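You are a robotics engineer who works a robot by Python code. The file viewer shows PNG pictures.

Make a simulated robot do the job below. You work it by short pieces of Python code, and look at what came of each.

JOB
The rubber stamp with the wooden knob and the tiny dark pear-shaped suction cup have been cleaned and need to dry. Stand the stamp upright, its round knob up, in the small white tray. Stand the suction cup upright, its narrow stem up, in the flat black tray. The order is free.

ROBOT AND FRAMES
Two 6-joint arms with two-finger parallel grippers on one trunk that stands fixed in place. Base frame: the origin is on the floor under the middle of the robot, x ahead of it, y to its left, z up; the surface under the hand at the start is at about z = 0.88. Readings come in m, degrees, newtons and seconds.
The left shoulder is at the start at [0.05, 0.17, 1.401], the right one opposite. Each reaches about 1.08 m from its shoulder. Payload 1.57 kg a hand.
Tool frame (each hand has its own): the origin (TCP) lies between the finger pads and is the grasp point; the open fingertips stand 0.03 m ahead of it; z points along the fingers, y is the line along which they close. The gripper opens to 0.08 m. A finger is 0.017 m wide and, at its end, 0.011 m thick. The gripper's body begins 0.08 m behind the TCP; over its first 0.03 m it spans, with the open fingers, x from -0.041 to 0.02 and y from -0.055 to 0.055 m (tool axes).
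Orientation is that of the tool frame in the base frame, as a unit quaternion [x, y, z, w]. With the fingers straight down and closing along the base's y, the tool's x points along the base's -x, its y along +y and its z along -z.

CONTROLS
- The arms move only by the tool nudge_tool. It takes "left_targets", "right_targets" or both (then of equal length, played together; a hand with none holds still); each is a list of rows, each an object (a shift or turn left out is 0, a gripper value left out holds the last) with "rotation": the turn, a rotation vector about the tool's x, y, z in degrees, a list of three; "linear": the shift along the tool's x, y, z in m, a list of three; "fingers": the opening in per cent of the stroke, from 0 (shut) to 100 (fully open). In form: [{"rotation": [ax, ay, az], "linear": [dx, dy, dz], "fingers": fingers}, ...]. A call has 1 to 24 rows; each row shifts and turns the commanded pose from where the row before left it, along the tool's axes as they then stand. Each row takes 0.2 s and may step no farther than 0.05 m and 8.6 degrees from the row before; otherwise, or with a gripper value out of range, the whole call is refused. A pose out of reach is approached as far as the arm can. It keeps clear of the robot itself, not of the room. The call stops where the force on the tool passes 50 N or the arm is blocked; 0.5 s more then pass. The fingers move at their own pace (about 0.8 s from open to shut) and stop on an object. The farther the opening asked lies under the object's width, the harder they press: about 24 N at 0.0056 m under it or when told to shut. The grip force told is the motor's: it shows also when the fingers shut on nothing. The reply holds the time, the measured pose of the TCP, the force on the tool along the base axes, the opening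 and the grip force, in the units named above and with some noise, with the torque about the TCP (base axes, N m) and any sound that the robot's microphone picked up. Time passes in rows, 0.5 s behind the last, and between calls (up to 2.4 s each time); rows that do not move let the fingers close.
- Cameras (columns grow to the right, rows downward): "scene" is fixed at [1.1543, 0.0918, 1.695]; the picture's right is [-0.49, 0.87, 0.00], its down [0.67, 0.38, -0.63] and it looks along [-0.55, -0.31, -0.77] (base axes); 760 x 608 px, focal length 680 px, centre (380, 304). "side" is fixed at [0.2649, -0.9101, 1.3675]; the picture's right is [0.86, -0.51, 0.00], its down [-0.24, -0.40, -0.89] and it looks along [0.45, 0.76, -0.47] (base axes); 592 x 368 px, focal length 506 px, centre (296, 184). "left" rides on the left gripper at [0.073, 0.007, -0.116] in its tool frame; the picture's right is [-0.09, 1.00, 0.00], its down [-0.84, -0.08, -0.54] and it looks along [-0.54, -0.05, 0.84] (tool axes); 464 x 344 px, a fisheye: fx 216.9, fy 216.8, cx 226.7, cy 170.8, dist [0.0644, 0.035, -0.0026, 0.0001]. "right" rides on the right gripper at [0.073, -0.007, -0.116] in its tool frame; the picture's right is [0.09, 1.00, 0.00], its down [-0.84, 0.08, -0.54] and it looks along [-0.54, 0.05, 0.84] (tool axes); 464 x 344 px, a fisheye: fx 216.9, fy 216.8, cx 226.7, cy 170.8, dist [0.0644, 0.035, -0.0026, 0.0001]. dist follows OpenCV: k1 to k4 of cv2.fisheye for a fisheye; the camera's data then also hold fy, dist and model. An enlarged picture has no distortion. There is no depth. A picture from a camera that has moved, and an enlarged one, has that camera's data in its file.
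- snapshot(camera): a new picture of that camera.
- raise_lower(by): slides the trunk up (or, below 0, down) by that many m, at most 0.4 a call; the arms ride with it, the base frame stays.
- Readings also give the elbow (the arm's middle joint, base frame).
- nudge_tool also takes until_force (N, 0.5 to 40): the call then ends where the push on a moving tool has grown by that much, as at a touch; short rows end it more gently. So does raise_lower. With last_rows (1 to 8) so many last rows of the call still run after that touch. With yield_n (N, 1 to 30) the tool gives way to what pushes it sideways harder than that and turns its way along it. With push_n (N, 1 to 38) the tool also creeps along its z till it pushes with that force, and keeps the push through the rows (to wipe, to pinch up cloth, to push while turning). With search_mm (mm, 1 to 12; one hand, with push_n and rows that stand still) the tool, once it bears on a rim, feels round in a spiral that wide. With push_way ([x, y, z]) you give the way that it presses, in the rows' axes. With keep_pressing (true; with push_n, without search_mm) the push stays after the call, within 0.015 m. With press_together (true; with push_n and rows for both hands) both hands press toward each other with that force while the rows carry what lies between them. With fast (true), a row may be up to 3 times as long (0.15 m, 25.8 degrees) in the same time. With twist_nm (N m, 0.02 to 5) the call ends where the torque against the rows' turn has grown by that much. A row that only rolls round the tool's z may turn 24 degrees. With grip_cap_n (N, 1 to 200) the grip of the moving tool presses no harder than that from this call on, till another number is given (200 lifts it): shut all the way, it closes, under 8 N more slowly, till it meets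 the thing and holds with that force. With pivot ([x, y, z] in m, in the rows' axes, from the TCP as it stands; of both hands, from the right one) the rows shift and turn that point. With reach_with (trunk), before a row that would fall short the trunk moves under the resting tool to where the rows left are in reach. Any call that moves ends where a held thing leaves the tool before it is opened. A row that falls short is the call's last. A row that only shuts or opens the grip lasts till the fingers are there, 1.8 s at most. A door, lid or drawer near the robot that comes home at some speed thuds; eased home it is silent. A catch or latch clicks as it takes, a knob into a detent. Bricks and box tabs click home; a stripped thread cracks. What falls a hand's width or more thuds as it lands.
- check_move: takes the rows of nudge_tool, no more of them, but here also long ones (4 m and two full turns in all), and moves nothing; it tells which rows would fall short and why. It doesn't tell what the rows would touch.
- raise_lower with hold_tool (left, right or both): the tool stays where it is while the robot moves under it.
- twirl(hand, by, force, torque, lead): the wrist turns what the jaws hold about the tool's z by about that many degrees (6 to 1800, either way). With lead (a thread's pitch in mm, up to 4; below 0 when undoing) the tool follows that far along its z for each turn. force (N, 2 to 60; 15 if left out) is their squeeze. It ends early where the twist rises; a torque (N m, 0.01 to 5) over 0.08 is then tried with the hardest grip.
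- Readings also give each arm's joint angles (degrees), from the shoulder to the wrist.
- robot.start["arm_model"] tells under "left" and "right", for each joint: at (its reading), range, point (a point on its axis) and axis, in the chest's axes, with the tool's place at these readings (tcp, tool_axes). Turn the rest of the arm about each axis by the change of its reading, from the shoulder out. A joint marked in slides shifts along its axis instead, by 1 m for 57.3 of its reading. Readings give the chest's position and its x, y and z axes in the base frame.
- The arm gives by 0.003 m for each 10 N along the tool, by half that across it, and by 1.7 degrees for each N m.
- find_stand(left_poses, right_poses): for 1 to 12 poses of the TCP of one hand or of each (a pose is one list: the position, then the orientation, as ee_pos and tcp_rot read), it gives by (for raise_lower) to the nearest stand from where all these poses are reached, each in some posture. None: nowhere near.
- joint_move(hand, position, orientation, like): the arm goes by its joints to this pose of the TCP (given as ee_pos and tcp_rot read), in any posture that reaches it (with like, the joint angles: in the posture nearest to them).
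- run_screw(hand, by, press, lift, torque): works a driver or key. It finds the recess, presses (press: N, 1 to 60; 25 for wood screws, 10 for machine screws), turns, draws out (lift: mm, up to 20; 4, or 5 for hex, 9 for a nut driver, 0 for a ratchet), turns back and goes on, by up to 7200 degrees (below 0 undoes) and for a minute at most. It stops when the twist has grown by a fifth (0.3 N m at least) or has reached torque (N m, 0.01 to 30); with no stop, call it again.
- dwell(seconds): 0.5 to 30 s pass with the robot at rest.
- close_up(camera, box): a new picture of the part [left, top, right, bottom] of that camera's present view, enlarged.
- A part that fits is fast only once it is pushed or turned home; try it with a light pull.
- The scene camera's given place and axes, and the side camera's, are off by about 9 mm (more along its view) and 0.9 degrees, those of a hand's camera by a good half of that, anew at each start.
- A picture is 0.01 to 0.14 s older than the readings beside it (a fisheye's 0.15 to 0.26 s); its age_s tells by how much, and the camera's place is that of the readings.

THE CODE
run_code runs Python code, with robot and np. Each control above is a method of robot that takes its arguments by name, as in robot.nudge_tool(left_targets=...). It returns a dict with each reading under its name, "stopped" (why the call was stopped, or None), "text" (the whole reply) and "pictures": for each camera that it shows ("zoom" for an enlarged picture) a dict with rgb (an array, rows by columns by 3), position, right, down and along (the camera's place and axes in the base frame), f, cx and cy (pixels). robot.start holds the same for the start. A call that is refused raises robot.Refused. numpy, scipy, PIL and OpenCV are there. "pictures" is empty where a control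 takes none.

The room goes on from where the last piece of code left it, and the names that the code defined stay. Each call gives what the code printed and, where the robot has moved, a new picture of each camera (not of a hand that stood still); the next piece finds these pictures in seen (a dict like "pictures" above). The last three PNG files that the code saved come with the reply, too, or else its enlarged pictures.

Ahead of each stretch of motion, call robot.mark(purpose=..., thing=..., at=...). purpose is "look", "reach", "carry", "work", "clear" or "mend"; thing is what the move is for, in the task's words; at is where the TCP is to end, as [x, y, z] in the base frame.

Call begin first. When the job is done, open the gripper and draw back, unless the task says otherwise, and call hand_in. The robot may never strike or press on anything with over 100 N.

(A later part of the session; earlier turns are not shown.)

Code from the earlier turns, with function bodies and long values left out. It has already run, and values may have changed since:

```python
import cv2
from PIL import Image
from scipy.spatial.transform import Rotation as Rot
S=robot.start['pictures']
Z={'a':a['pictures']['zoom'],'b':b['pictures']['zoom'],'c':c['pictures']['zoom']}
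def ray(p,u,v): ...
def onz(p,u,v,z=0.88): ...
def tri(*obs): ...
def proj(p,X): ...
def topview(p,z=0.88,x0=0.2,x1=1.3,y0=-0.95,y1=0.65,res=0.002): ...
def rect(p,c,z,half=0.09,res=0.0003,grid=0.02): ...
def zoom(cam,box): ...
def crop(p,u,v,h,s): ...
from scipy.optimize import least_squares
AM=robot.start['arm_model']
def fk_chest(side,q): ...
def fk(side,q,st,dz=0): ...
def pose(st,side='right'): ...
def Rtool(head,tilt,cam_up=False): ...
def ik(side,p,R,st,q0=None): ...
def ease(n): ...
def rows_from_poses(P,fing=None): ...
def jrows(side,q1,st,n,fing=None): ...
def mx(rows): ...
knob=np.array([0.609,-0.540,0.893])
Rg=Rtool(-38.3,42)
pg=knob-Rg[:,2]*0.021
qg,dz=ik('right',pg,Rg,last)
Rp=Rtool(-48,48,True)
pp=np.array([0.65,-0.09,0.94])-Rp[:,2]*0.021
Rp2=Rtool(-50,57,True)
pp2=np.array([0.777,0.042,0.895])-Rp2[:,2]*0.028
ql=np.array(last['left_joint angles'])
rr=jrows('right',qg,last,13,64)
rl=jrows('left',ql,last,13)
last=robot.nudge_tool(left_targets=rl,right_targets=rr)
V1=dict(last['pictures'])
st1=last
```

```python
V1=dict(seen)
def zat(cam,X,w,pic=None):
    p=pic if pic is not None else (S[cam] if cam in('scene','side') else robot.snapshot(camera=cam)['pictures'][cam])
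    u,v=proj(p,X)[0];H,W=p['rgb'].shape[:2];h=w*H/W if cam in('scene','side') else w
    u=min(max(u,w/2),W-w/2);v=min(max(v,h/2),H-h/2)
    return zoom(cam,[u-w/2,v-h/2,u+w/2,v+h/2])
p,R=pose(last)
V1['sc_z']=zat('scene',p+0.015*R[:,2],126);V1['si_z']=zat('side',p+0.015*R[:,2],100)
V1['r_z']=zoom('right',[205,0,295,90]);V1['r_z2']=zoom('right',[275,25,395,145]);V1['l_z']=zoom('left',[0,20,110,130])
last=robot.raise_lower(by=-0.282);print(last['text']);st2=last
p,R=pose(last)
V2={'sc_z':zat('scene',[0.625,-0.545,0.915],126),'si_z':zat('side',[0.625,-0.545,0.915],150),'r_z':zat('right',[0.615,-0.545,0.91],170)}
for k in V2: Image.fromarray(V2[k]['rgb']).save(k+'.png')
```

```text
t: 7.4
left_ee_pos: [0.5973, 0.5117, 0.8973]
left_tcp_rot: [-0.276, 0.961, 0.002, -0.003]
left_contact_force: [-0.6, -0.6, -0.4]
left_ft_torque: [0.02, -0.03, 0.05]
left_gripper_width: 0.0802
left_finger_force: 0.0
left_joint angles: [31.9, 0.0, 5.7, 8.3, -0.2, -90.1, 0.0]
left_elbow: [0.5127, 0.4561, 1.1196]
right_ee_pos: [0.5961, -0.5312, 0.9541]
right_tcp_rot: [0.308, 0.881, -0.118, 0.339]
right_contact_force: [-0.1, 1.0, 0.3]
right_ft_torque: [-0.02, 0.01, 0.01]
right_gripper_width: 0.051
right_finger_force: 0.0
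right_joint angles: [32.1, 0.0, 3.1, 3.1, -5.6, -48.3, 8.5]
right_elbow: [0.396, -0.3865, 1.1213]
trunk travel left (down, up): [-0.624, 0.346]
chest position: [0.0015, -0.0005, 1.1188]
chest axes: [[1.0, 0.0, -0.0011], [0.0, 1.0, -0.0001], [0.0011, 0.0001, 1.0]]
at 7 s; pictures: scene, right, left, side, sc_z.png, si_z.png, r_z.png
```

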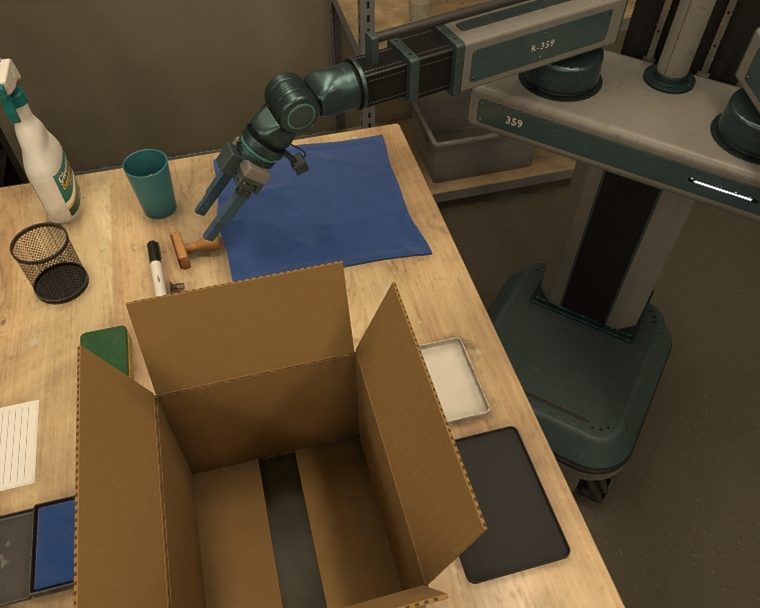

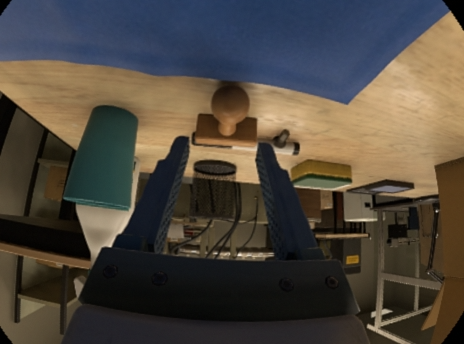

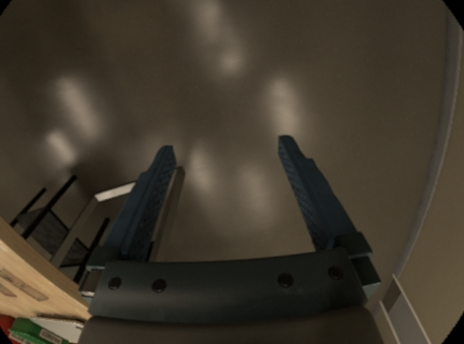

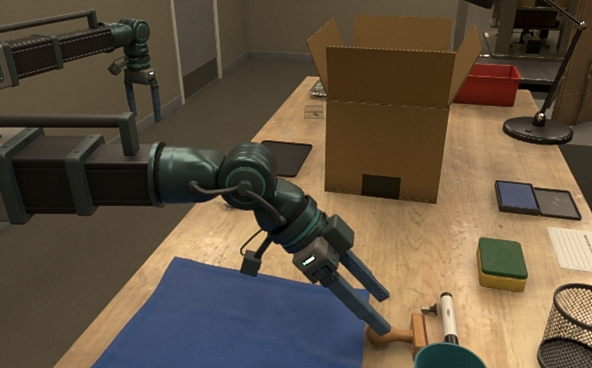

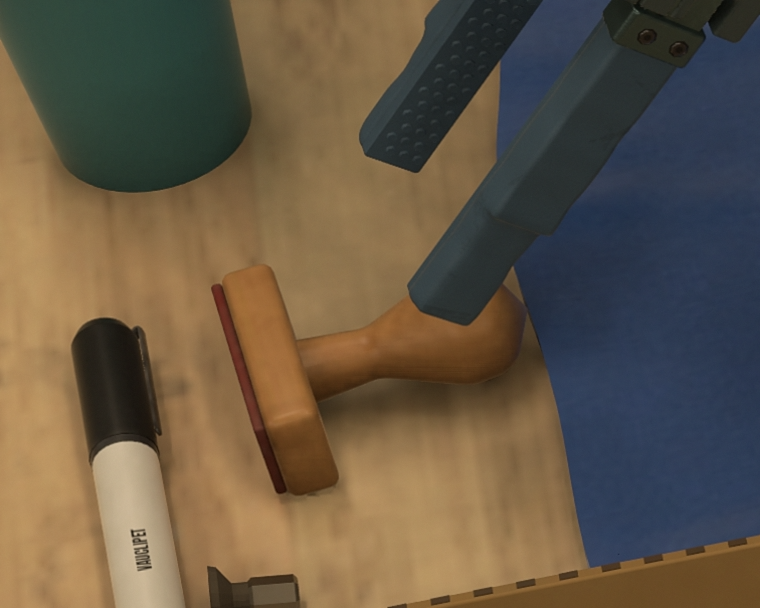

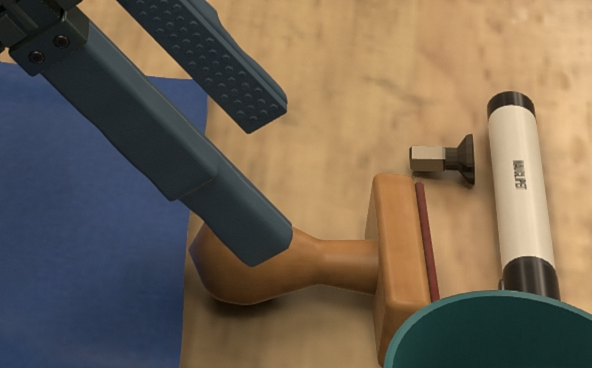

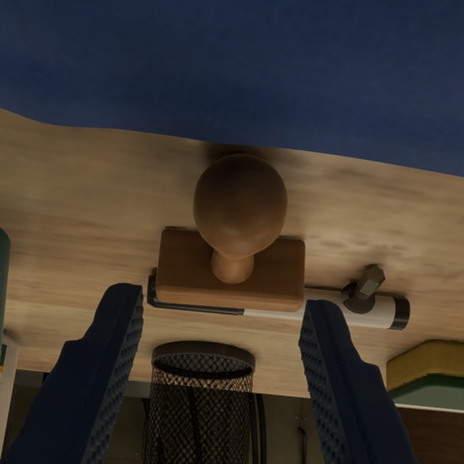

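```python
V2.update(seen)
print('chest plate corner',[onz(S['scene'],470,90,z) for z in (0.98,1.0,1.02)])
def fpts(st,w=None):
    p,R=pose(st);w=st['right_gripper_width'] if w is None else w
    return {(sy,sx):p+R@np.array([sx*0.0085,sy*w/2,0.03]) for sy in(1,-1) for sx in(1,-1)}
def show(pic,pts,s=2,box=None,gain=1.5,lines=()):
    im=np.clip((pic['rgb']/255.)**(1/gain)*255,0,255).astype(np.uint8)
    if box is None: box=(0,0,im.shape[1],im.shape[0])
    im=np.array(Image.fromarray(im).crop(box).resize(((box[2]-box[0])*s,(box[3]-box[1])*s),Image.BICUBIC))
    T=lambda X:(proj(pic,X)-box[:2])*s-0.5
    for X in pts:
        u,v=T(X)[0];cv2.drawMarker(im,(int(round(u)),int(round(v))),(255,0,0),cv2.MARKER_CROSS,9,1)
    for L in lines: cv2.polylines(im,[np.round(T(np.array(L))*16).astype(np.int32)],False,(0,255,0),1,cv2.LINE_AA,4)
    return im
def around(pic,X,h,hv=None):
    u,v=np.round(proj(pic,X)[0]).astype(int);hv=hv or h;return (int(u-h),int(v-hv),int(u+h),int(v+hv))
ims=[]
for pic,st in [(V2['sc_z'],st2),(V2['si_z'],st2),(V2['r_z'],st2),(V1['sc_z'],st1),(V1['si_z'],st1),(Z['h'],robot.start)]:
    F=fpts(st);bx=around(pic,np.mean(list(F.values()),0),130);print(bx,{k:np.round(proj(pic,v)[0],1) for k,v in F.items()})
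    ims.append(show(pic,F.values(),2,bx))
Image.fromarray(np.vstack([np.hstack(ims[:3]),np.hstack(ims[3:])])).save('o.png')
Image.fromarray(np.hstack([V1['r_z']['rgb'],V1['r_z2']['rgb'],V1['l_z']['rgb']])).save('o2.png')
V2['r_cup']=zat('right',[0.705,-0.53,0.885],78);Image.fromarray(show(V2['r_cup'],[],2)).save('o3.png')
```

```text
chest plate corner [array([ 0.1256, -0.3021,  0.98  ]), array([ 0.1544, -0.291 ,  1.    ]), array([ 0.1832, -0.28  ,  1.02  ])]
(271, 100, 531, 360) {(1, 1): array([450.9, 302.3]), (1, -1): array([394.5, 284.1]), (-1, 1): array([408.1, 177.7]), (-1, -1): array([352.8, 158.7])}
(135, 25, 395, 285) {(1, 1): array([243.2, 114.1]), (1, -1): array([284.6,  90.6]), (-1, 1): array([244.4, 222.4]), (-1, -1): array([288.7, 198.4])}
(95, 179, 355, 439) {(1, 1): array([308.7, 291.2]), (1, -1): array([299.6, 338.7]), (-1, 1): array([143.8, 276.7]), (-1, -1): array([143.7, 325.7])}
(213, 233, 473, 493) {(1, 1): array([402.7, 443.6]), (1, -1): array([328.3, 407.9]), (-1, 1): array([357.6, 320.8]), (-1, -1): array([285.1, 284.6])}
(219, 121, 479, 381) {(1, 1): array([301.5, 237.4]), (1, -1): array([380.4, 177.4]), (-1, 1): array([315.6, 330.3]), (-1, -1): array([402. , 266.1])}
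(90, 132, 350, 392) {(1, 1): array([136.9, 225.3]), (1, -1): array([182.8, 215.4]), (-1, 1): array([262.2, 314.7]), (-1, -1): array([311.6, 302.4])}
at 7 s; pictures: o.png, o2.png, o3.png
```

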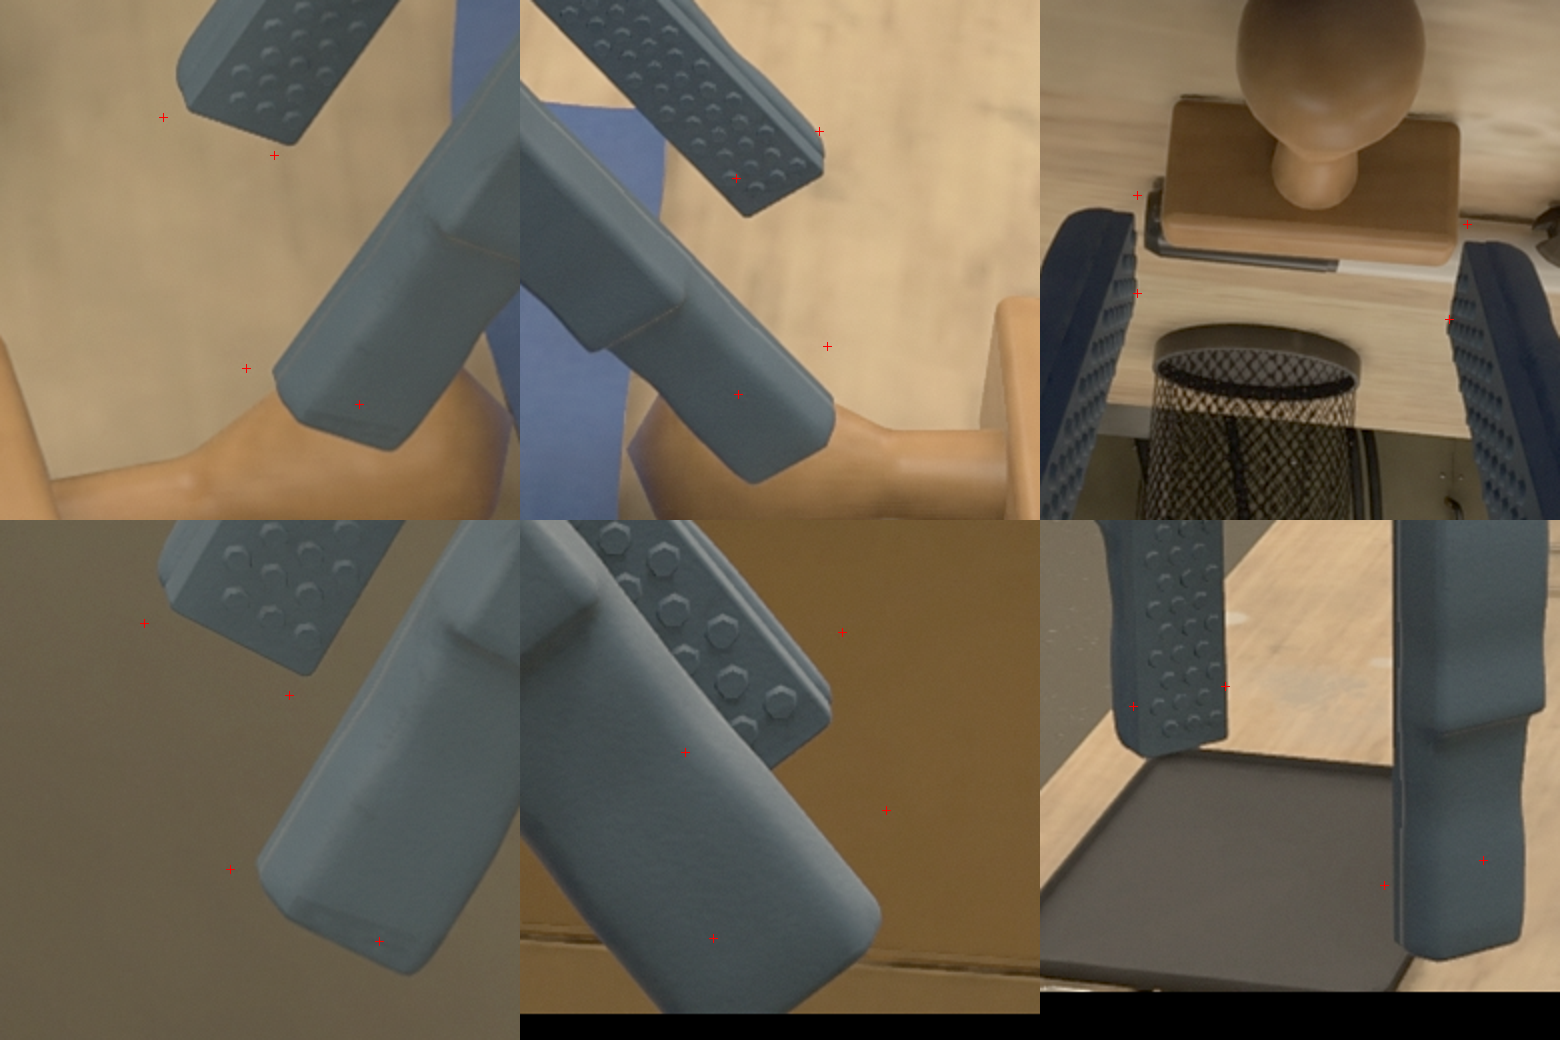

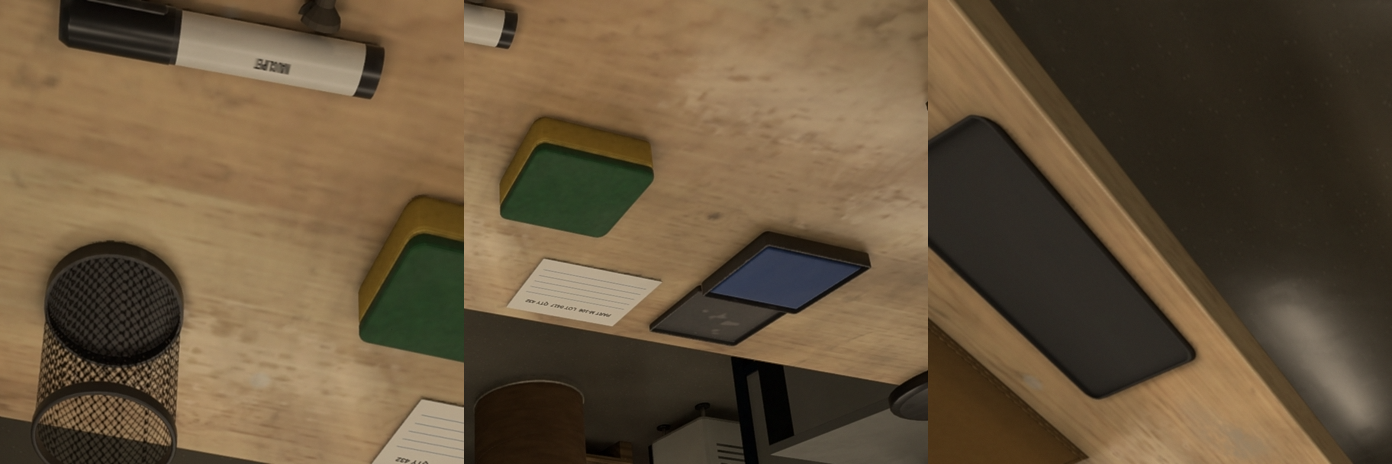

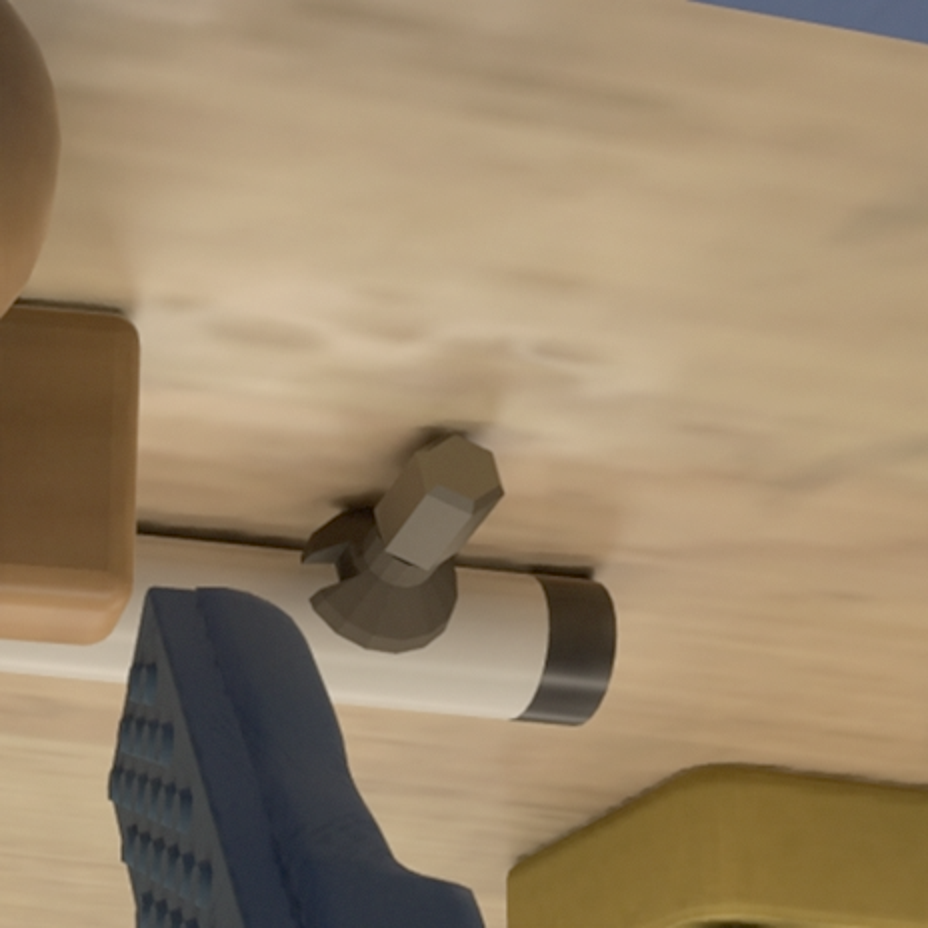

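```python
st0=robot.start
# observation: (camera name, picture, u, v, sigma_px)
FO=[('scene',V2['sc_z'],st2,(-1,-1),365,154),('scene',V2['sc_z'],st2,(-1,1),417,173),('scene',V2['sc_z'],st2,(1,-1),407,286),
('side',V2['si_z'],st2,(1,1),248.5,134),('side',V2['si_z'],st2,(1,-1),287,111),('side',V2['si_z'],st2,(-1,-1),291.5,224.5),
('right',V2['r_z'],st2,(-1,1),142,285.5),('right',V2['r_z'],st2,(1,1),308,299.5),('right',V2['r_cup'],st2,(1,1),74,294.5),('right',Z['c'],st0,(-1,1),130,124),
('scene',V1['sc_z'],st1,(-1,-1),297.5,276),('scene',V1['sc_z'],st1,(-1,1),367.5,311.5),('scene',V1['sc_z'],st1,(1,-1),341.5,404.5),
('side',V1['si_z'],st1,(1,-1),375,222),
('side',Z['h'],st0,(1,1),142,251),('side',Z['h'],st0,(1,-1),183.5,241.5),('side',Z['h'],st0,(-1,1),267.5,342.5),
('scene',Z['i'],st0,(-1,-1),274,423),('scene',Z['i'],st0,(-1,1),309,396),('scene',Z['i'],st0,(1,-1),516,511)]
PT={'text':[('scene',Z['a'],180,435),('side',Z['b'],433,144),('right',Z['c'],170,343),('right',V1['r_z'],272,67)],
'cloth':[('side',Z['b'],111,44),('right',Z['c'],443,237),('right',V2['right'],348,104)],
'knob':[('scene',Z['a'],521,200),('side',Z['b'],146,227),('right',Z['c'],220,96),('right',V2['r_z'],240.5,201)],
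'tip':[('scene',Z['a'],584,186),('side',Z['b'],91,222)],
'stem':[('scene',Z['a'],344.5,480),('side',Z['b2'],221.5,196),('right',V2['r_cup'],230,234)],
'spot':[('scene',Z['d'],457,187),('side',Z['e'],57,298),('left',Z['f'],135,70),('right',Z['g'],224,84)],
'w1':[('scene',Z['d'],348,106),('side',Z['e'],84,305),('left',Z['f'],85,70),('right',Z['g'],192,88)],
'w2':[('scene',Z['d'],521,531),('side',Z['e'],171,188),('left',Z['f'],243,198),('right',Z['g'],239,203)],
'w3':[('side',Z['e'],315,204),('left',Z['f'],215,268),('right',Z['g'],137,251)],
'w4':[('side',Z['e'],241,325),('left',Z['f'],67,163),('right',Z['g'],81,149)],
'box1':[('scene',S['scene'],355,353),('side',S['side'],326,101)],'box2':[('scene',S['scene'],157,396),('side',S['side'],448,108)],
'fl1':[('scene',S['scene'],343,262),('side',S['side'],326,46)],'fl2':[('scene',S['scene'],127,302),('side',S['side'],455,52)],
'fl3':[('scene',S['scene'],394,283),('side',S['side'],307,39)],'fl4':[('scene',S['scene'],486,527),('side',S['side'],333,18)],
'cl2':[('scene',S['scene'],431,253),('side',S['side'],175,257),('right',S['right'],355,68)],
'cl3':[('scene',S['scene'],214,159),('right',S['right'],116,39)],
'pa1':[('scene',S['scene'],39,400),('right',V1['r_z2'],81,259),('right',V1['r_z'],421,399)],
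'pa2':[('scene',S['scene'],35,484),('right',V1['r_z2'],197,280),('side',S['side'],547,227)]}
CN=['scene','side','right','left'];CAL={c:np.zeros(6) for c in CN}
def cor(cam,p,cal=None):
    e=(cal or CAL)[cam];M=np.stack([p['right'],p['down'],p['along']],1);M2=M@Rot.from_rotvec(e[3:]).as_matrix()
    q=dict(p);q['position']=np.array(p['position'])+M@e[:3];q['right'],q['down'],q['along']=M2.T;return q
def bundle():
    global CAL,PX,FG
    names=list(PT);X0=np.array([tri(*[o[1:] for o in PT[n]])[0] for n in names])
    def res(x):
        cal={c:x[6*i:6*i+6] for i,c in enumerate(CN)};r=[]
        for c in CN:
            k=1 if c in('scene','side') else .55
            r+=list(cal[c]/(k*np.array([.005,.005,.008,.009,.009,.009])))
        fg=x[24:27];r+=list(fg/0.0005)
        def rr(c,p,X,u,v,sm):
            q=cor(c,p,cal);d=np.linalg.norm(X-q['position']);return list((proj(q,X)[0]-[u,v])/np.hypot(1.2,sm*p['f']/d))
        for c,p,st,(sy,sx),u,v in FO:
            t,R=pose(st);X=t+R@np.array([sx*(0.0082+fg[0]),sy*(st['right_gripper_width']/2+fg[1]),0.03+fg[2]]);r+=rr(c,p,X,u,v,.0004)
        for i,n in enumerate(names):
            for c,p,u,v in PT[n]: r+=rr(c,p,x[27+3*i:30+3*i],u,v,.0006)
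        return np.array(r)
    s=least_squares(res,np.r_[np.zeros(27),X0.ravel()],x_scale=0.01,loss='soft_l1')
    CAL={c:s.x[6*i:6*i+6] for i,c in enumerate(CN)};FG=s.x[24:27];PX={n:s.x[27+3*i:30+3*i] for i,n in enumerate(names)}
    print('rms',np.sqrt(np.mean(s.fun**2)),'max',np.abs(s.fun).max(),'fg',FG)
    for c in CN: print(c,CAL[c][:3]*1000,np.degrees(CAL[c][3:]))
    for n in names: print(n,PX[n])
bundle()
p,R=pose(last);print('knob in tool',R.T@(PX['knob']-p),'want tcp',PX['knob']-0.021*R[:,2],p)
```

```text
rms 0.61681949343266 max 2.4008831526338694 fg [-0.0001  0.0009 -0.0002]
scene [ 2.3014 -2.2595  4.3769] [-0.0224 -0.2628 -0.3443]
side [ 0.5592 -6.6204 -3.316 ] [ 0.1623 -0.159   0.2884]
right [ 0.3228 -2.3406 -3.0723] [-0.1897  0.1451  0.1092]
left [ 1.3428 -0.9888 -1.1888] [-0.0075  0.0788  0.135 ]
text [ 0.7143 -0.5582  0.8964]
cloth [ 0.6615 -0.4524  0.8868]
knob [ 0.6079 -0.5373  0.8947]
tip [ 0.5952 -0.5267  0.8947]
stem [ 0.6986 -0.5225  0.8843]
spot [ 0.5795 -0.0711  0.8784]
w1 [ 0.5798 -0.1031  0.8906]
w2 [ 0.6685 -0.0146  0.8894]
w3 [ 0.7217 -0.0674  0.8881]
w4 [ 0.6328 -0.1581  0.8904]
box1 [ 0.7838 -0.1503  1.0714]
box2 [ 0.9387 -0.3024  1.0746]
fl1 [ 0.759  -0.177   1.1823]
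fl2 [ 0.9091 -0.3299  1.1834]
fl3 [ 0.7585 -0.1174  1.1836]
fl4 [0.9372 0.0633 1.1796]
cl2 [ 0.441  -0.2195  0.8835]
cl3 [ 0.4347 -0.674   0.8896]
pa1 [ 0.9587 -0.5621  0.881 ]
pa2 [ 1.0485 -0.4733  0.8788]
knob in tool [0.0302 0.0026 0.0528] want tcp [ 0.5969 -0.5285  0.9103] [ 0.5961 -0.5312  0.9541]
at 7 s; pictures: none, as the robot has not moved
```

```python
def shift_rows(st,dw,n=2,fing=None):
    p,R=pose(st);return rows_from_poses([(p+np.array(dw)*s,R) for s in ease(n)],fing)
def brief(st): print('t',st['t'],'stopped',st['stopped'],'pos',st['right_ee_pos'],'rot',st['right_tcp_rot'],'F',st['right_contact_force'],'w',st['right_gripper_width'],'grip',st['right_finger_force'],'q',st['right_joint angles'],'chest',st['chest position'])
robot.mark(purpose='reach',thing='rubber stamp',at=[0.597,-0.5285,0.911])
last=robot.nudge_tool(right_targets=shift_rows(last,[0.001,0.0026,0],1));brief(last)
last=robot.raise_lower(by=0.9108-last['right_ee_pos'][2],until_force=6);brief(last)
p,R=pose(last);k=R.T@(PX['knob']-p);print(k)
if last['stopped'] is None and abs(k[0])<0.003 and abs(k[1])<0.004 and 0.017<k[2]<0.024:
    last=robot.nudge_tool(right_targets=[{'fingers':0}]);print(last['text'])
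st3=last
V3={'sc_z':zat('scene',[0.625,-0.545,0.9],126),'si_z':zat('side',[0.625,-0.545,0.9],150),'r_z':zat('right',[0.615,-0.545,0.9],130)}
for k in V3: Image.fromarray(V3[k]['rgb']).save(k+'.png')
```

```text
t 7.9 stopped None pos [0.5978, -0.5286, 0.9546] rot [0.308, 0.882, -0.117, 0.337] F [-0.6, 0.8, -0.1] w 0.051 grip 0.1 q [31.7, 0.0, 3.1, 3.1, -5.9, -48.4, 9.0] chest [0.0015, -0.0005, 1.1188]
t 11.2 stopped None pos [0.5968, -0.528, 0.9096] rot [0.306, 0.882, -0.117, 0.339] F [0.8, -0.9, -0.1] w 0.051 grip 0.1 q [31.7, 0.0, 3.1, 3.1, -5.9, -48.3, 9.0] chest [0.0018, 0.0002, 1.074]
[-0.0007 -0.0004  0.0208]
t: 12.3
left_ee_pos: [0.598, 0.5132, 0.8532]
left_tcp_rot: [-0.277, 0.961, 0.001, -0.002]
left_contact_force: [-0.8, -0.1, -0.4]
left_mean force: [-0.06, 0.25, 0.14]
left_ft_torque: [-0.01, 0.02, 0.01]
left_gripper_width: 0.0802
left_finger_force: 0.0
left_joint angles: [32.0, 0.0, 5.8, 8.3, -0.2, -90.1, 0.0]
left_elbow: [0.5131, 0.4598, 1.0746]
right_ee_pos: [0.5985, -0.5289, 0.9105]
right_tcp_rot: [0.307, 0.882, -0.119, 0.338]
right_contact_force: [0.3, 0.3, 0.2]
right_mean force: [0.02, -0.05, -0.15]
right_ft_torque: [0.0, 0.03, -0.01]
right_gripper_width: 0.0295
right_finger_force: 24.1
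right_joint angles: [31.8, 0.0, 3.1, 3.1, -6.0, -48.2, 8.9]
right_elbow: [0.3943, -0.385, 1.0754]
right joints allow a turn about the tool's z of: [160.0, -180.0]
trunk travel left (down, up): [-0.58, 0.39]
chest position: [0.0018, 0.0002, 1.0741]
chest axes: [[1.0, 0.0, -0.0011], [0.0, 1.0, -0.0001], [0.0011, 0.0001, 1.0]]
at 12 s; pictures: scene, right, left, side, sc_z.png, si_z.png, r_z.png
```

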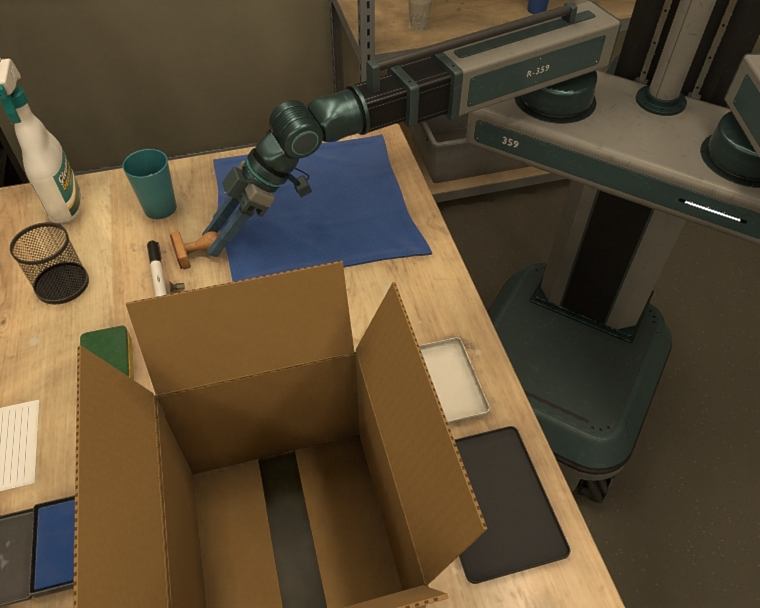

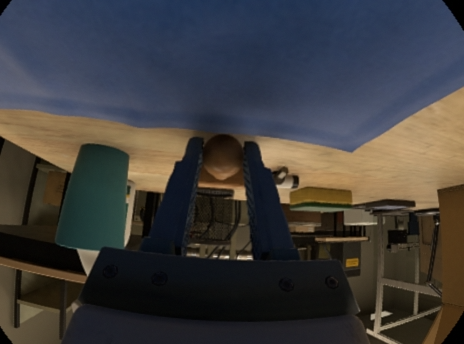

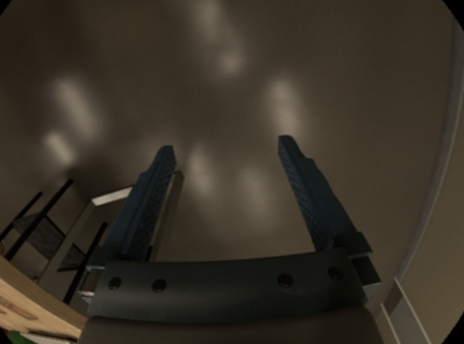

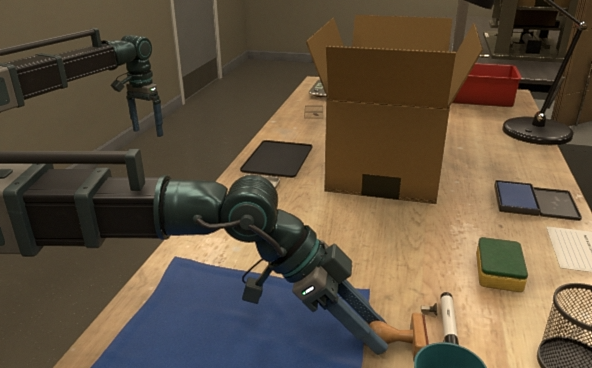

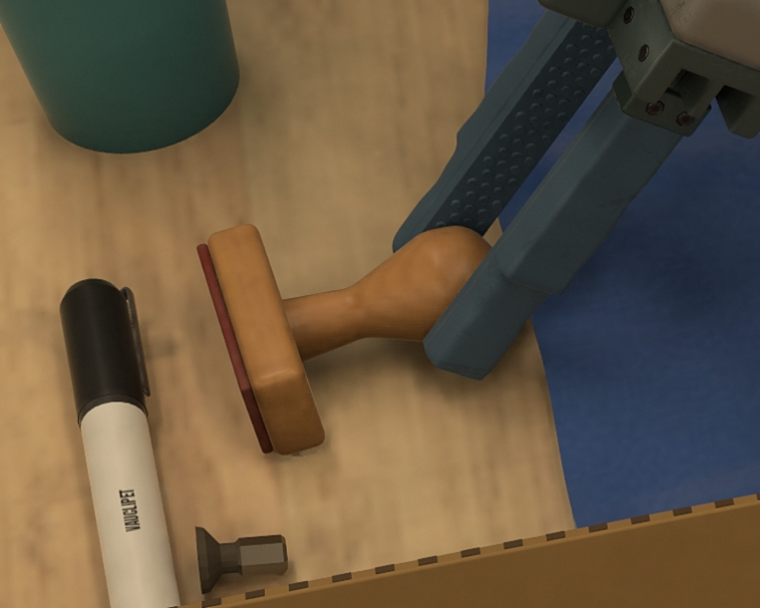

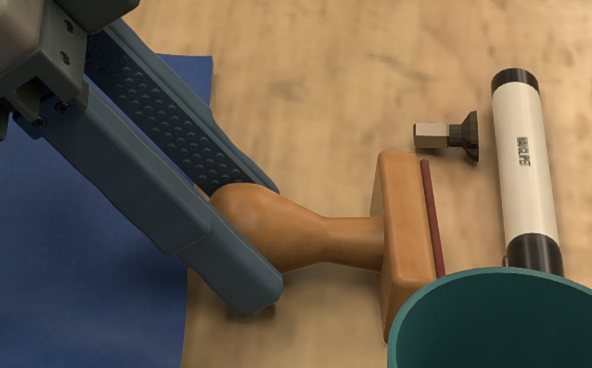

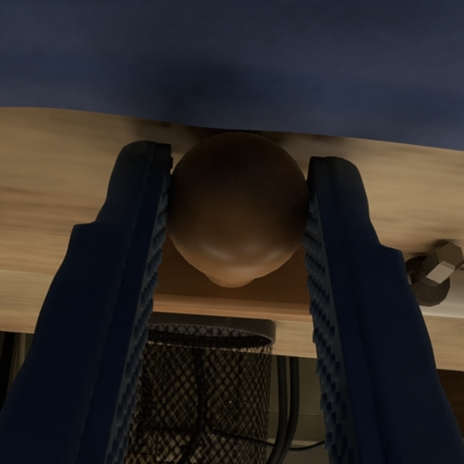

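```python
V3.update(seen)
V3['r_cup']=zat('right',[0.705,-0.53,0.885],78)
p,R=pose(last)
hd=np.radians(-38.3);rad=np.array([np.cos(hd),np.sin(hd),0]);lat=np.array([-np.sin(hd),np.cos(hd),0]);up=np.array([0,0,1.])
a_w=-rad*np.cos(.02)+up*np.sin(.02)
Kt=R.T@(PX['knob']-p);At=R.T@a_w;Lt=R.T@lat;Nt=np.cross(At,Lt)
def stamp_lines(p,R,Kt,At,Lt):
    Nt=np.cross(At,Lt);out=[]
    for s,l,w in[(-0.0615,.029,.0135),(-0.0585,.031,.0148),(-0.046,.031,.0148)]:
        out.append([p+R@(Kt+s*At+i*l*Lt+j*w*Nt) for i,j in[(1,1),(1,-1),(-1,-1),(-1,1),(1,1)]])
    out.append([p+R@(Kt+.0165*At),p+R@(Kt-.0615*At)]);return out
L=stamp_lines(p,R,Kt,At,Lt)
Image.fromarray(show(cor('scene',V3['sc_z']),[],2,(150,180,550,500),lines=L)).save('o.png')
Image.fromarray(show(cor('side',V3['si_z']),[],2,lines=L)).save('o2.png')
def quad(a,b,c,d,n=20):
    a,b,c,d=map(np.array,(a,b,c,d));s=np.linspace(0,1,n)
    return np.array([(a*(1-i)+b*i)*(1-j)+(d*(1-i)+c*i)*j for i in s for j in s])
b1,b2=PX['box1'],PX['box2'];b3=b1+PX['fl4']-PX['fl3'];lo=lambda x:np.r_[x[:2],.88]
BOX=np.vstack([quad(b1,b2,lo(b2),lo(b1)),quad(b1,b3,lo(b3),lo(b1)),quad(b1,b2,PX['fl2'],PX['fl1']),quad(b1,b3,PX['fl4'],PX['fl3']),quad(b3,b3+b2-b1,b3+b2-b1+[.04,.04,.11],b3+[.04,.04,.11])])
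CUP=np.array([[.577+.042*np.cos(t),-.674+.042*np.sin(t),z] for t in np.linspace(0,6.28,24) for z in np.linspace(.88,.99,8)])
HAND=[([0,s*.03,z],.017) for s in(1,-1) for z in(.02,0,-.03,-.06)]+[([0,s*.045,-.1],.032) for s in(1,-1)]+[([-.025,0,-.1],.032),([.08,-.007,-.128],.027),([0,0,-.14],.05),([0,0,-.22],.06)]
def clear(P,extra=(),obst=None):
    obst=obst or {'box':BOX,'cup':CUP};out={k:9 for k in obst};out['table']=9
    for p,R in P:
        for c,r in HAND+list(extra):
            X=p+R@np.array(c)
            for k in obst: out[k]=min(out[k],np.linalg.norm(obst[k]-X,axis=1).min()-r)
            out['table']=min(out['table'],X[2]-r-.88)
    return {k:round(float(v),3) for k,v in out.items()}
def upright(At,head):
    t=np.degrees(np.arccos(-At[2]));R0=Rtool(head,t,True);a=R0@At;ax=np.cross(a,up)
    return Rot.from_rotvec(ax/max(np.linalg.norm(ax),1e-9)*np.arctan2(np.linalg.norm(ax),a@up)).as_matrix()@R0
wc=np.mean([PX['w%d'%i] for i in(1,2,3,4)],0);wc[2]=0.881
Rp=upright(At,-50);pp=wc-Rp@(Kt-.0615*At)
qp,dzp=ik('right',pp,Rp,last,[-24,0,3.5,3.5,-46,-77,-102]);print(wc,pp,qp,dzp)
q0=np.array(last['right_joint angles'])
ex=[(Kt-.054*At+i*.02*Lt,.021) for i in(-1,0,1)]
for lift in(0.08,0.1):
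    P=[fk('right',q0+(qp-q0)*s,last,lift) for s in ease(24)];print(lift,clear(P,ex),mx(rows_from_poses(P)))
```

```text
[ 0.6507 -0.0858  0.881 ] [ 0.6402 -0.0743  0.9554] [ -24.1204    0.        3.7862    3.7862  -45.7006  -78.401  -100.9122] 0.03241194728766018
0.08 {'box': 0.06, 'cup': 0.044, 'table': 0.014} (np.float64(0.027394755167183607), np.float64(10.314923505303025))
0.1 {'box': 0.06, 'cup': 0.044, 'table': 0.034} (np.float64(0.027394755167183607), np.float64(10.314923505303025))
at 12 s; pictures: o.png, o2.png
```

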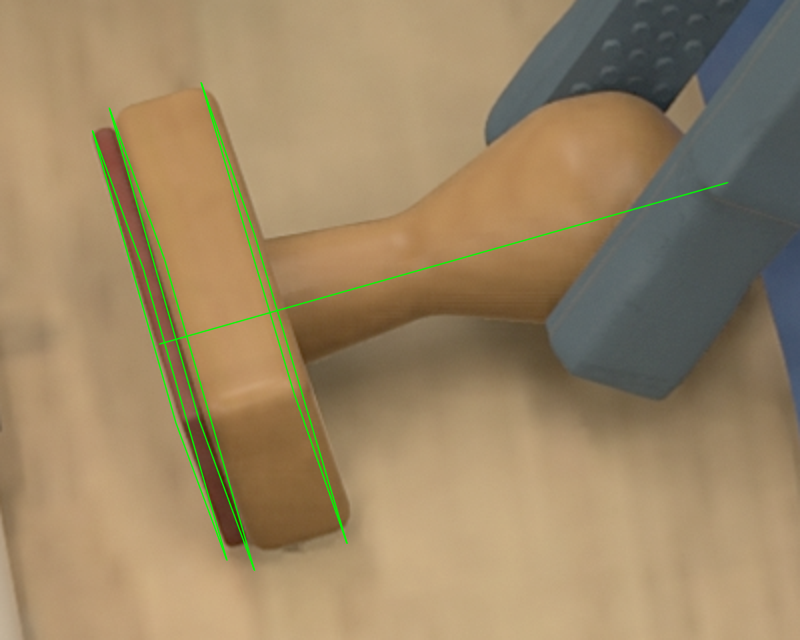

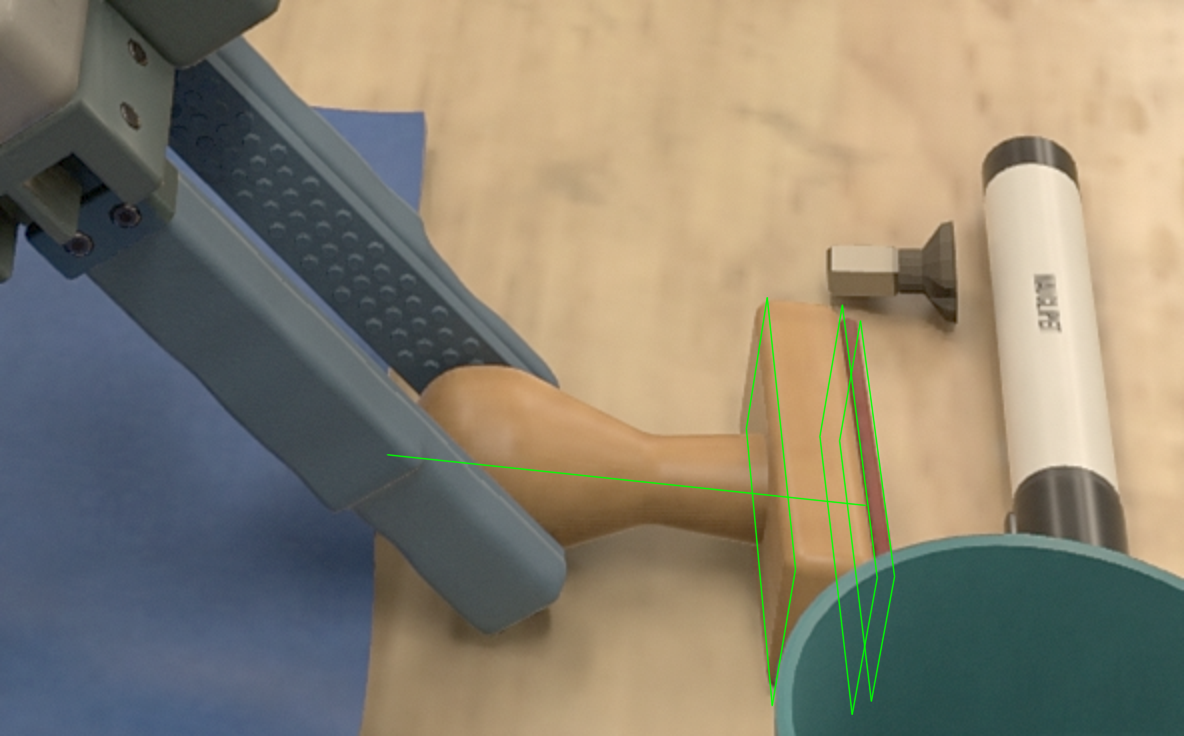

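```python
def trap(n,r=3):
    w=np.minimum(1,np.minimum(np.arange(1,n+1),np.arange(n,0,-1))/(r+1));return np.r_[0,np.cumsum(w)]/w.sum()
def timed(qf,st,n=None,r=3,dz=0,side='right',lim=(0.045,8.4)):
    s=np.linspace(0,1,201);P=[fk(side,qf(x),st,dz) for x in s]
    c=np.r_[0,np.cumsum([max(np.linalg.norm(a['linear'])/lim[0],np.linalg.norm(a['rotation'])/lim[1]) for a in rows_from_poses(P)])]
    n=n or int(np.ceil(c[-1]+r))
    return [fk(side,qf(x),st,dz) for x in np.interp(trap(n,r)*c[-1],c,s)]
P=timed(lambda s:q0+(qp-q0)*s,last,24,dz=0.1);rows=rows_from_poses(P);print(mx(rows))
print(robot.check_move(right_targets=rows)['text'])
assert mx(rows)[1]<8.6
robot.mark(purpose='carry',thing='rubber stamp',at=pp.tolist())
last=robot.raise_lower(by=0.1);brief(last)
assert last['stopped'] is None and last['right_gripper_width']>0.027
st4=last
V4={'r_cup':zat('right',[0.705,-0.53,0.885],78)}
last=robot.nudge_tool(right_targets=rows);brief(last);st5=last
p,R=pose(last);L=stamp_lines(p,R,Kt,At,Lt);c=p+R@(Kt-.03*At)
V5={'sc_z':zat('scene',c,160),'si_z':zat('side',c-[0,0,.02],180),'r_z':zat('right',c,130)}
for k,cam,s in[('sc_z','scene',1),('si_z','side',2),('r_z','right',2)]: Image.fromarray(show(cor(cam,V5[k]),fpts(last).values(),s,lines=L)).save(k+'.png')
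print(R@At,p+R@(Kt-.0615*At))
```

```text
(np.float64(0.023274703077141422), np.float64(8.187709623847098))
every row is in reach
t 14.0 stopped None pos [0.5982, -0.5288, 1.009] rot [0.308, 0.881, -0.119, 0.337] F [0.2, 0.1, -1.2] w 0.0295 grip 24.4 q [31.7, 0.0, 3.1, 3.1, -6.0, -48.4, 9.0] chest [0.0013, 0.0006, 1.1748]
t 19.8 stopped None pos [0.6396, -0.0731, 1.0218] rot [0.832, -0.387, 0.361, 0.166] F [0.0, -0.2, -1.0] w 0.0295 grip 24.1 q [-24.3, 0.0, 3.7, 3.7, -45.7, -78.3, -100.8] chest [0.0022, 0.0018, 1.1732]
[-0.0001 -0.0011  1.    ] [ 0.6502 -0.0845  0.9474]
at 20 s; pictures: scene, right, left, side, sc_z.png, si_z.png, r_z.png
```

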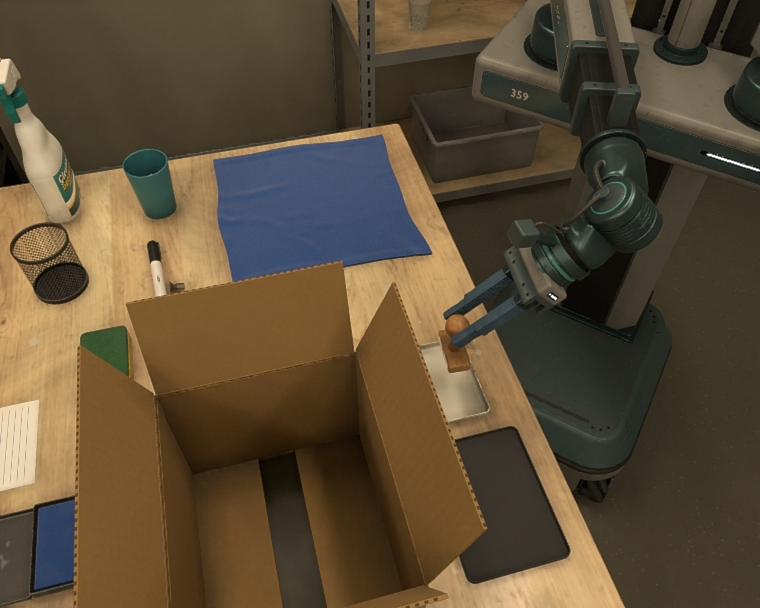

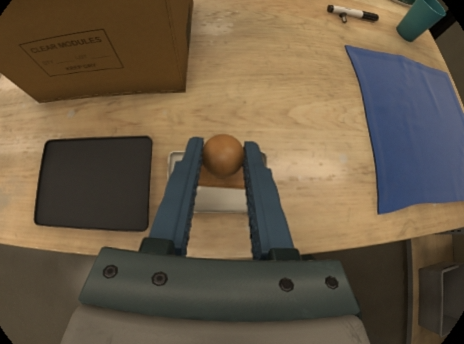

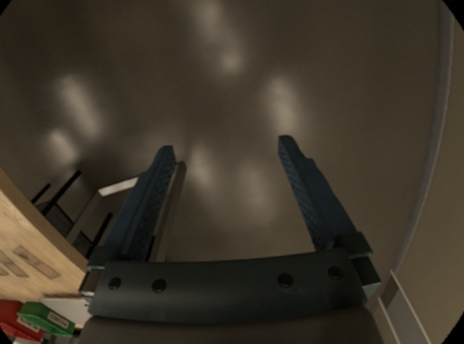

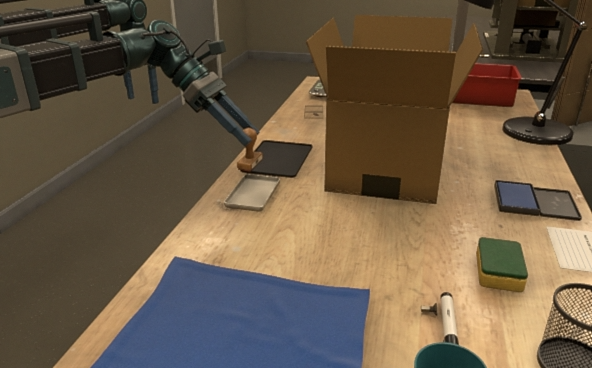

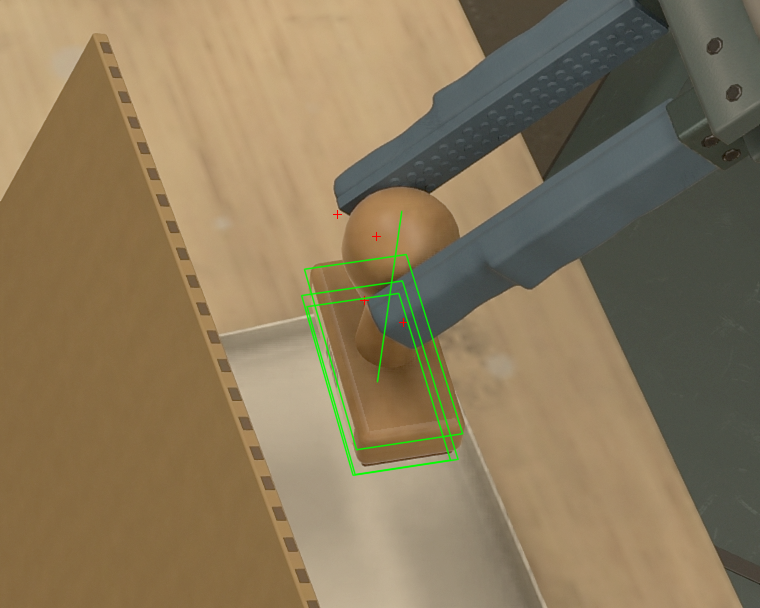

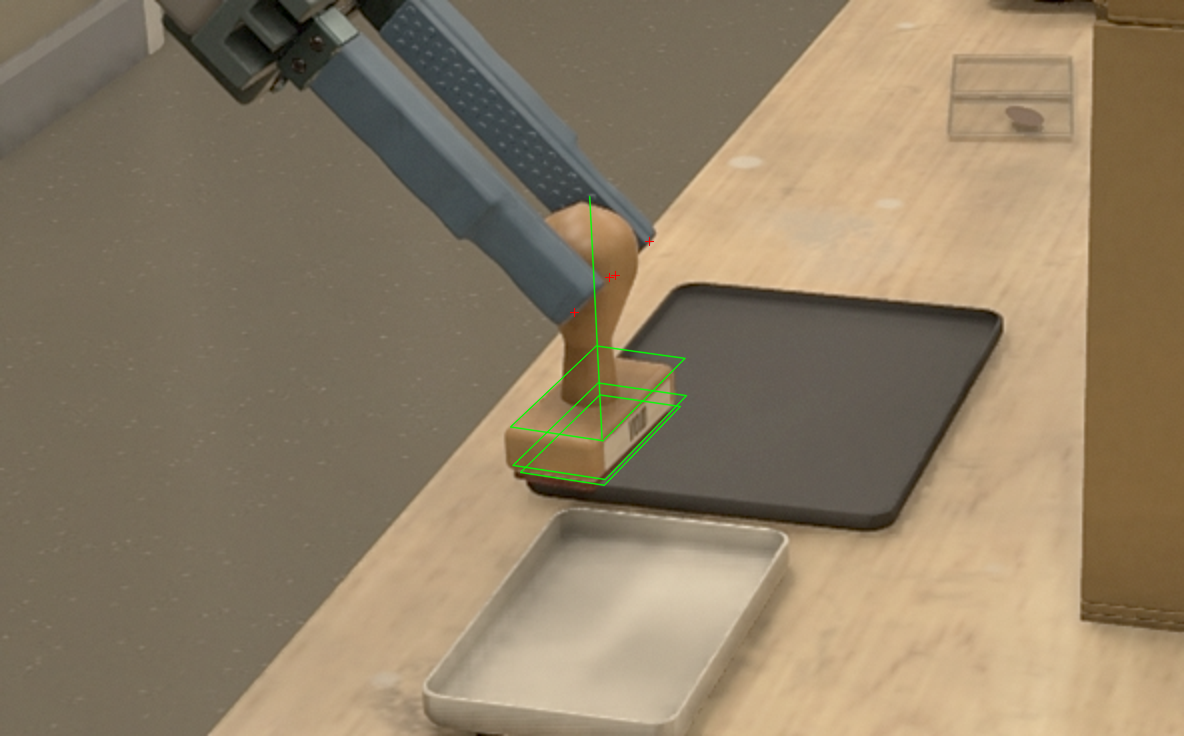

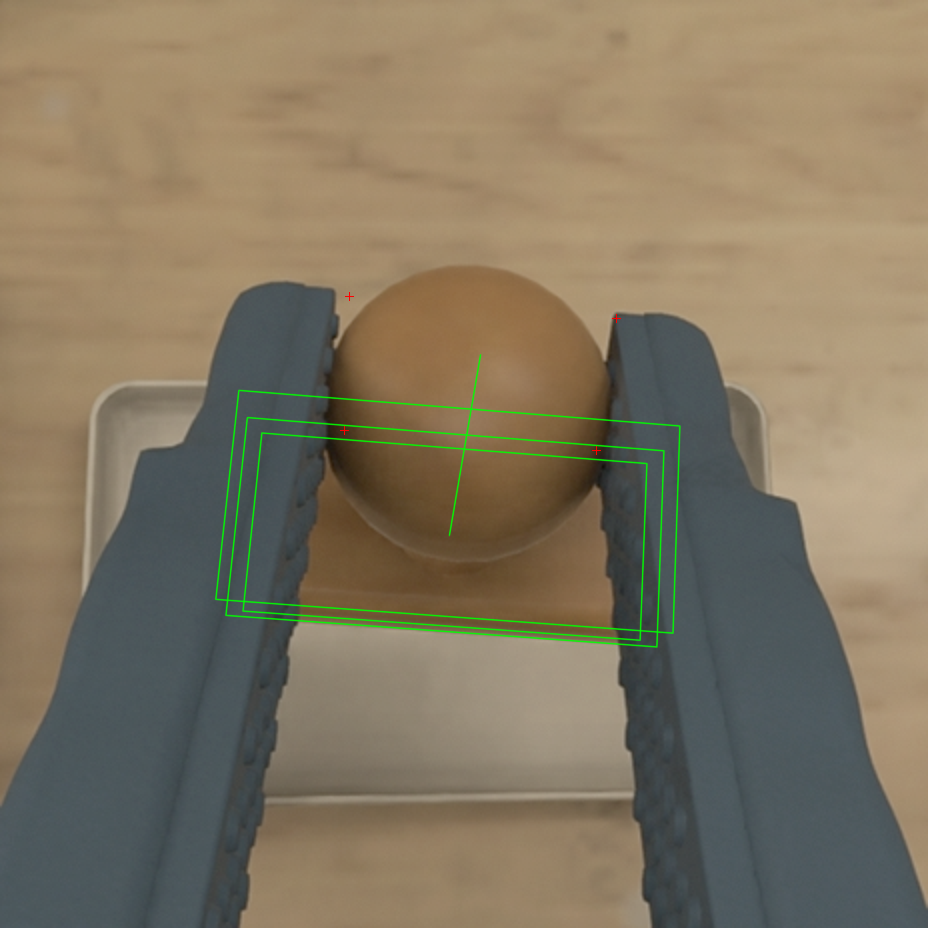

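```python
V5.update(seen)
V5['r_black']=zoom('right',[20,110,170,260]);V5['r_w']=zoom('right',[160,110,310,260])
last=robot.raise_lower(by=-0.0685,until_force=3);print(last['text']);st6=last
p,R=pose(last);print(R@At,p+R@(Kt-.0615*At));c=p+R@(Kt-.03*At)
V6={'sc_z':zat('scene',c,126),'si_z':zat('side',c,120)}
for k,s in[('sc_z',1),('si_z',2)]: Image.fromarray(show(V6[k],[],s,gain=1.1)).save(k+'.png')
```

```text
t: 24.3
left_ee_pos: [0.5951, 0.514, 0.89]
left_tcp_rot: [-0.274, 0.962, 0.001, -0.001]
left_contact_force: [0.0, 0.2, 0.5]
left_ft_torque: [0.02, 0.01, 0.03]
left_gripper_width: 0.0802
left_finger_force: 0.1
left_joint angles: [32.0, 0.0, 5.8, 8.2, -0.2, -90.1, 0.0]
left_elbow: [0.5082, 0.4588, 1.1107]
right_ee_pos: [0.638, -0.0733, 0.9587]
right_tcp_rot: [0.832, -0.387, 0.361, 0.166]
right_contact_force: [0.5, 0.5, 1.6]
right_ft_torque: [-0.02, -0.03, 0.05]
right_gripper_width: 0.0295
right_finger_force: 24.3
right_joint angles: [-24.3, 0.0, 3.7, 3.7, -45.7, -78.3, -100.9]
right_elbow: [0.4436, 0.0065, 1.1102]
trunk travel left (down, up): [-0.617, 0.353]
chest position: [0.0012, 0.0007, 1.1117]
chest axes: [[1.0, 0.0, -0.0012], [0.0, 1.0, -0.0008], [0.0012, 0.0008, 1.0]]
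stopped: the force on the tool changed by as much as was asked; the commanded pose is now the measured one
[-0.0001 -0.0011  1.    ] [ 0.6486 -0.0847  0.8843]
at 24 s; pictures: scene, right, left, side, sc_z.png, si_z.png
```

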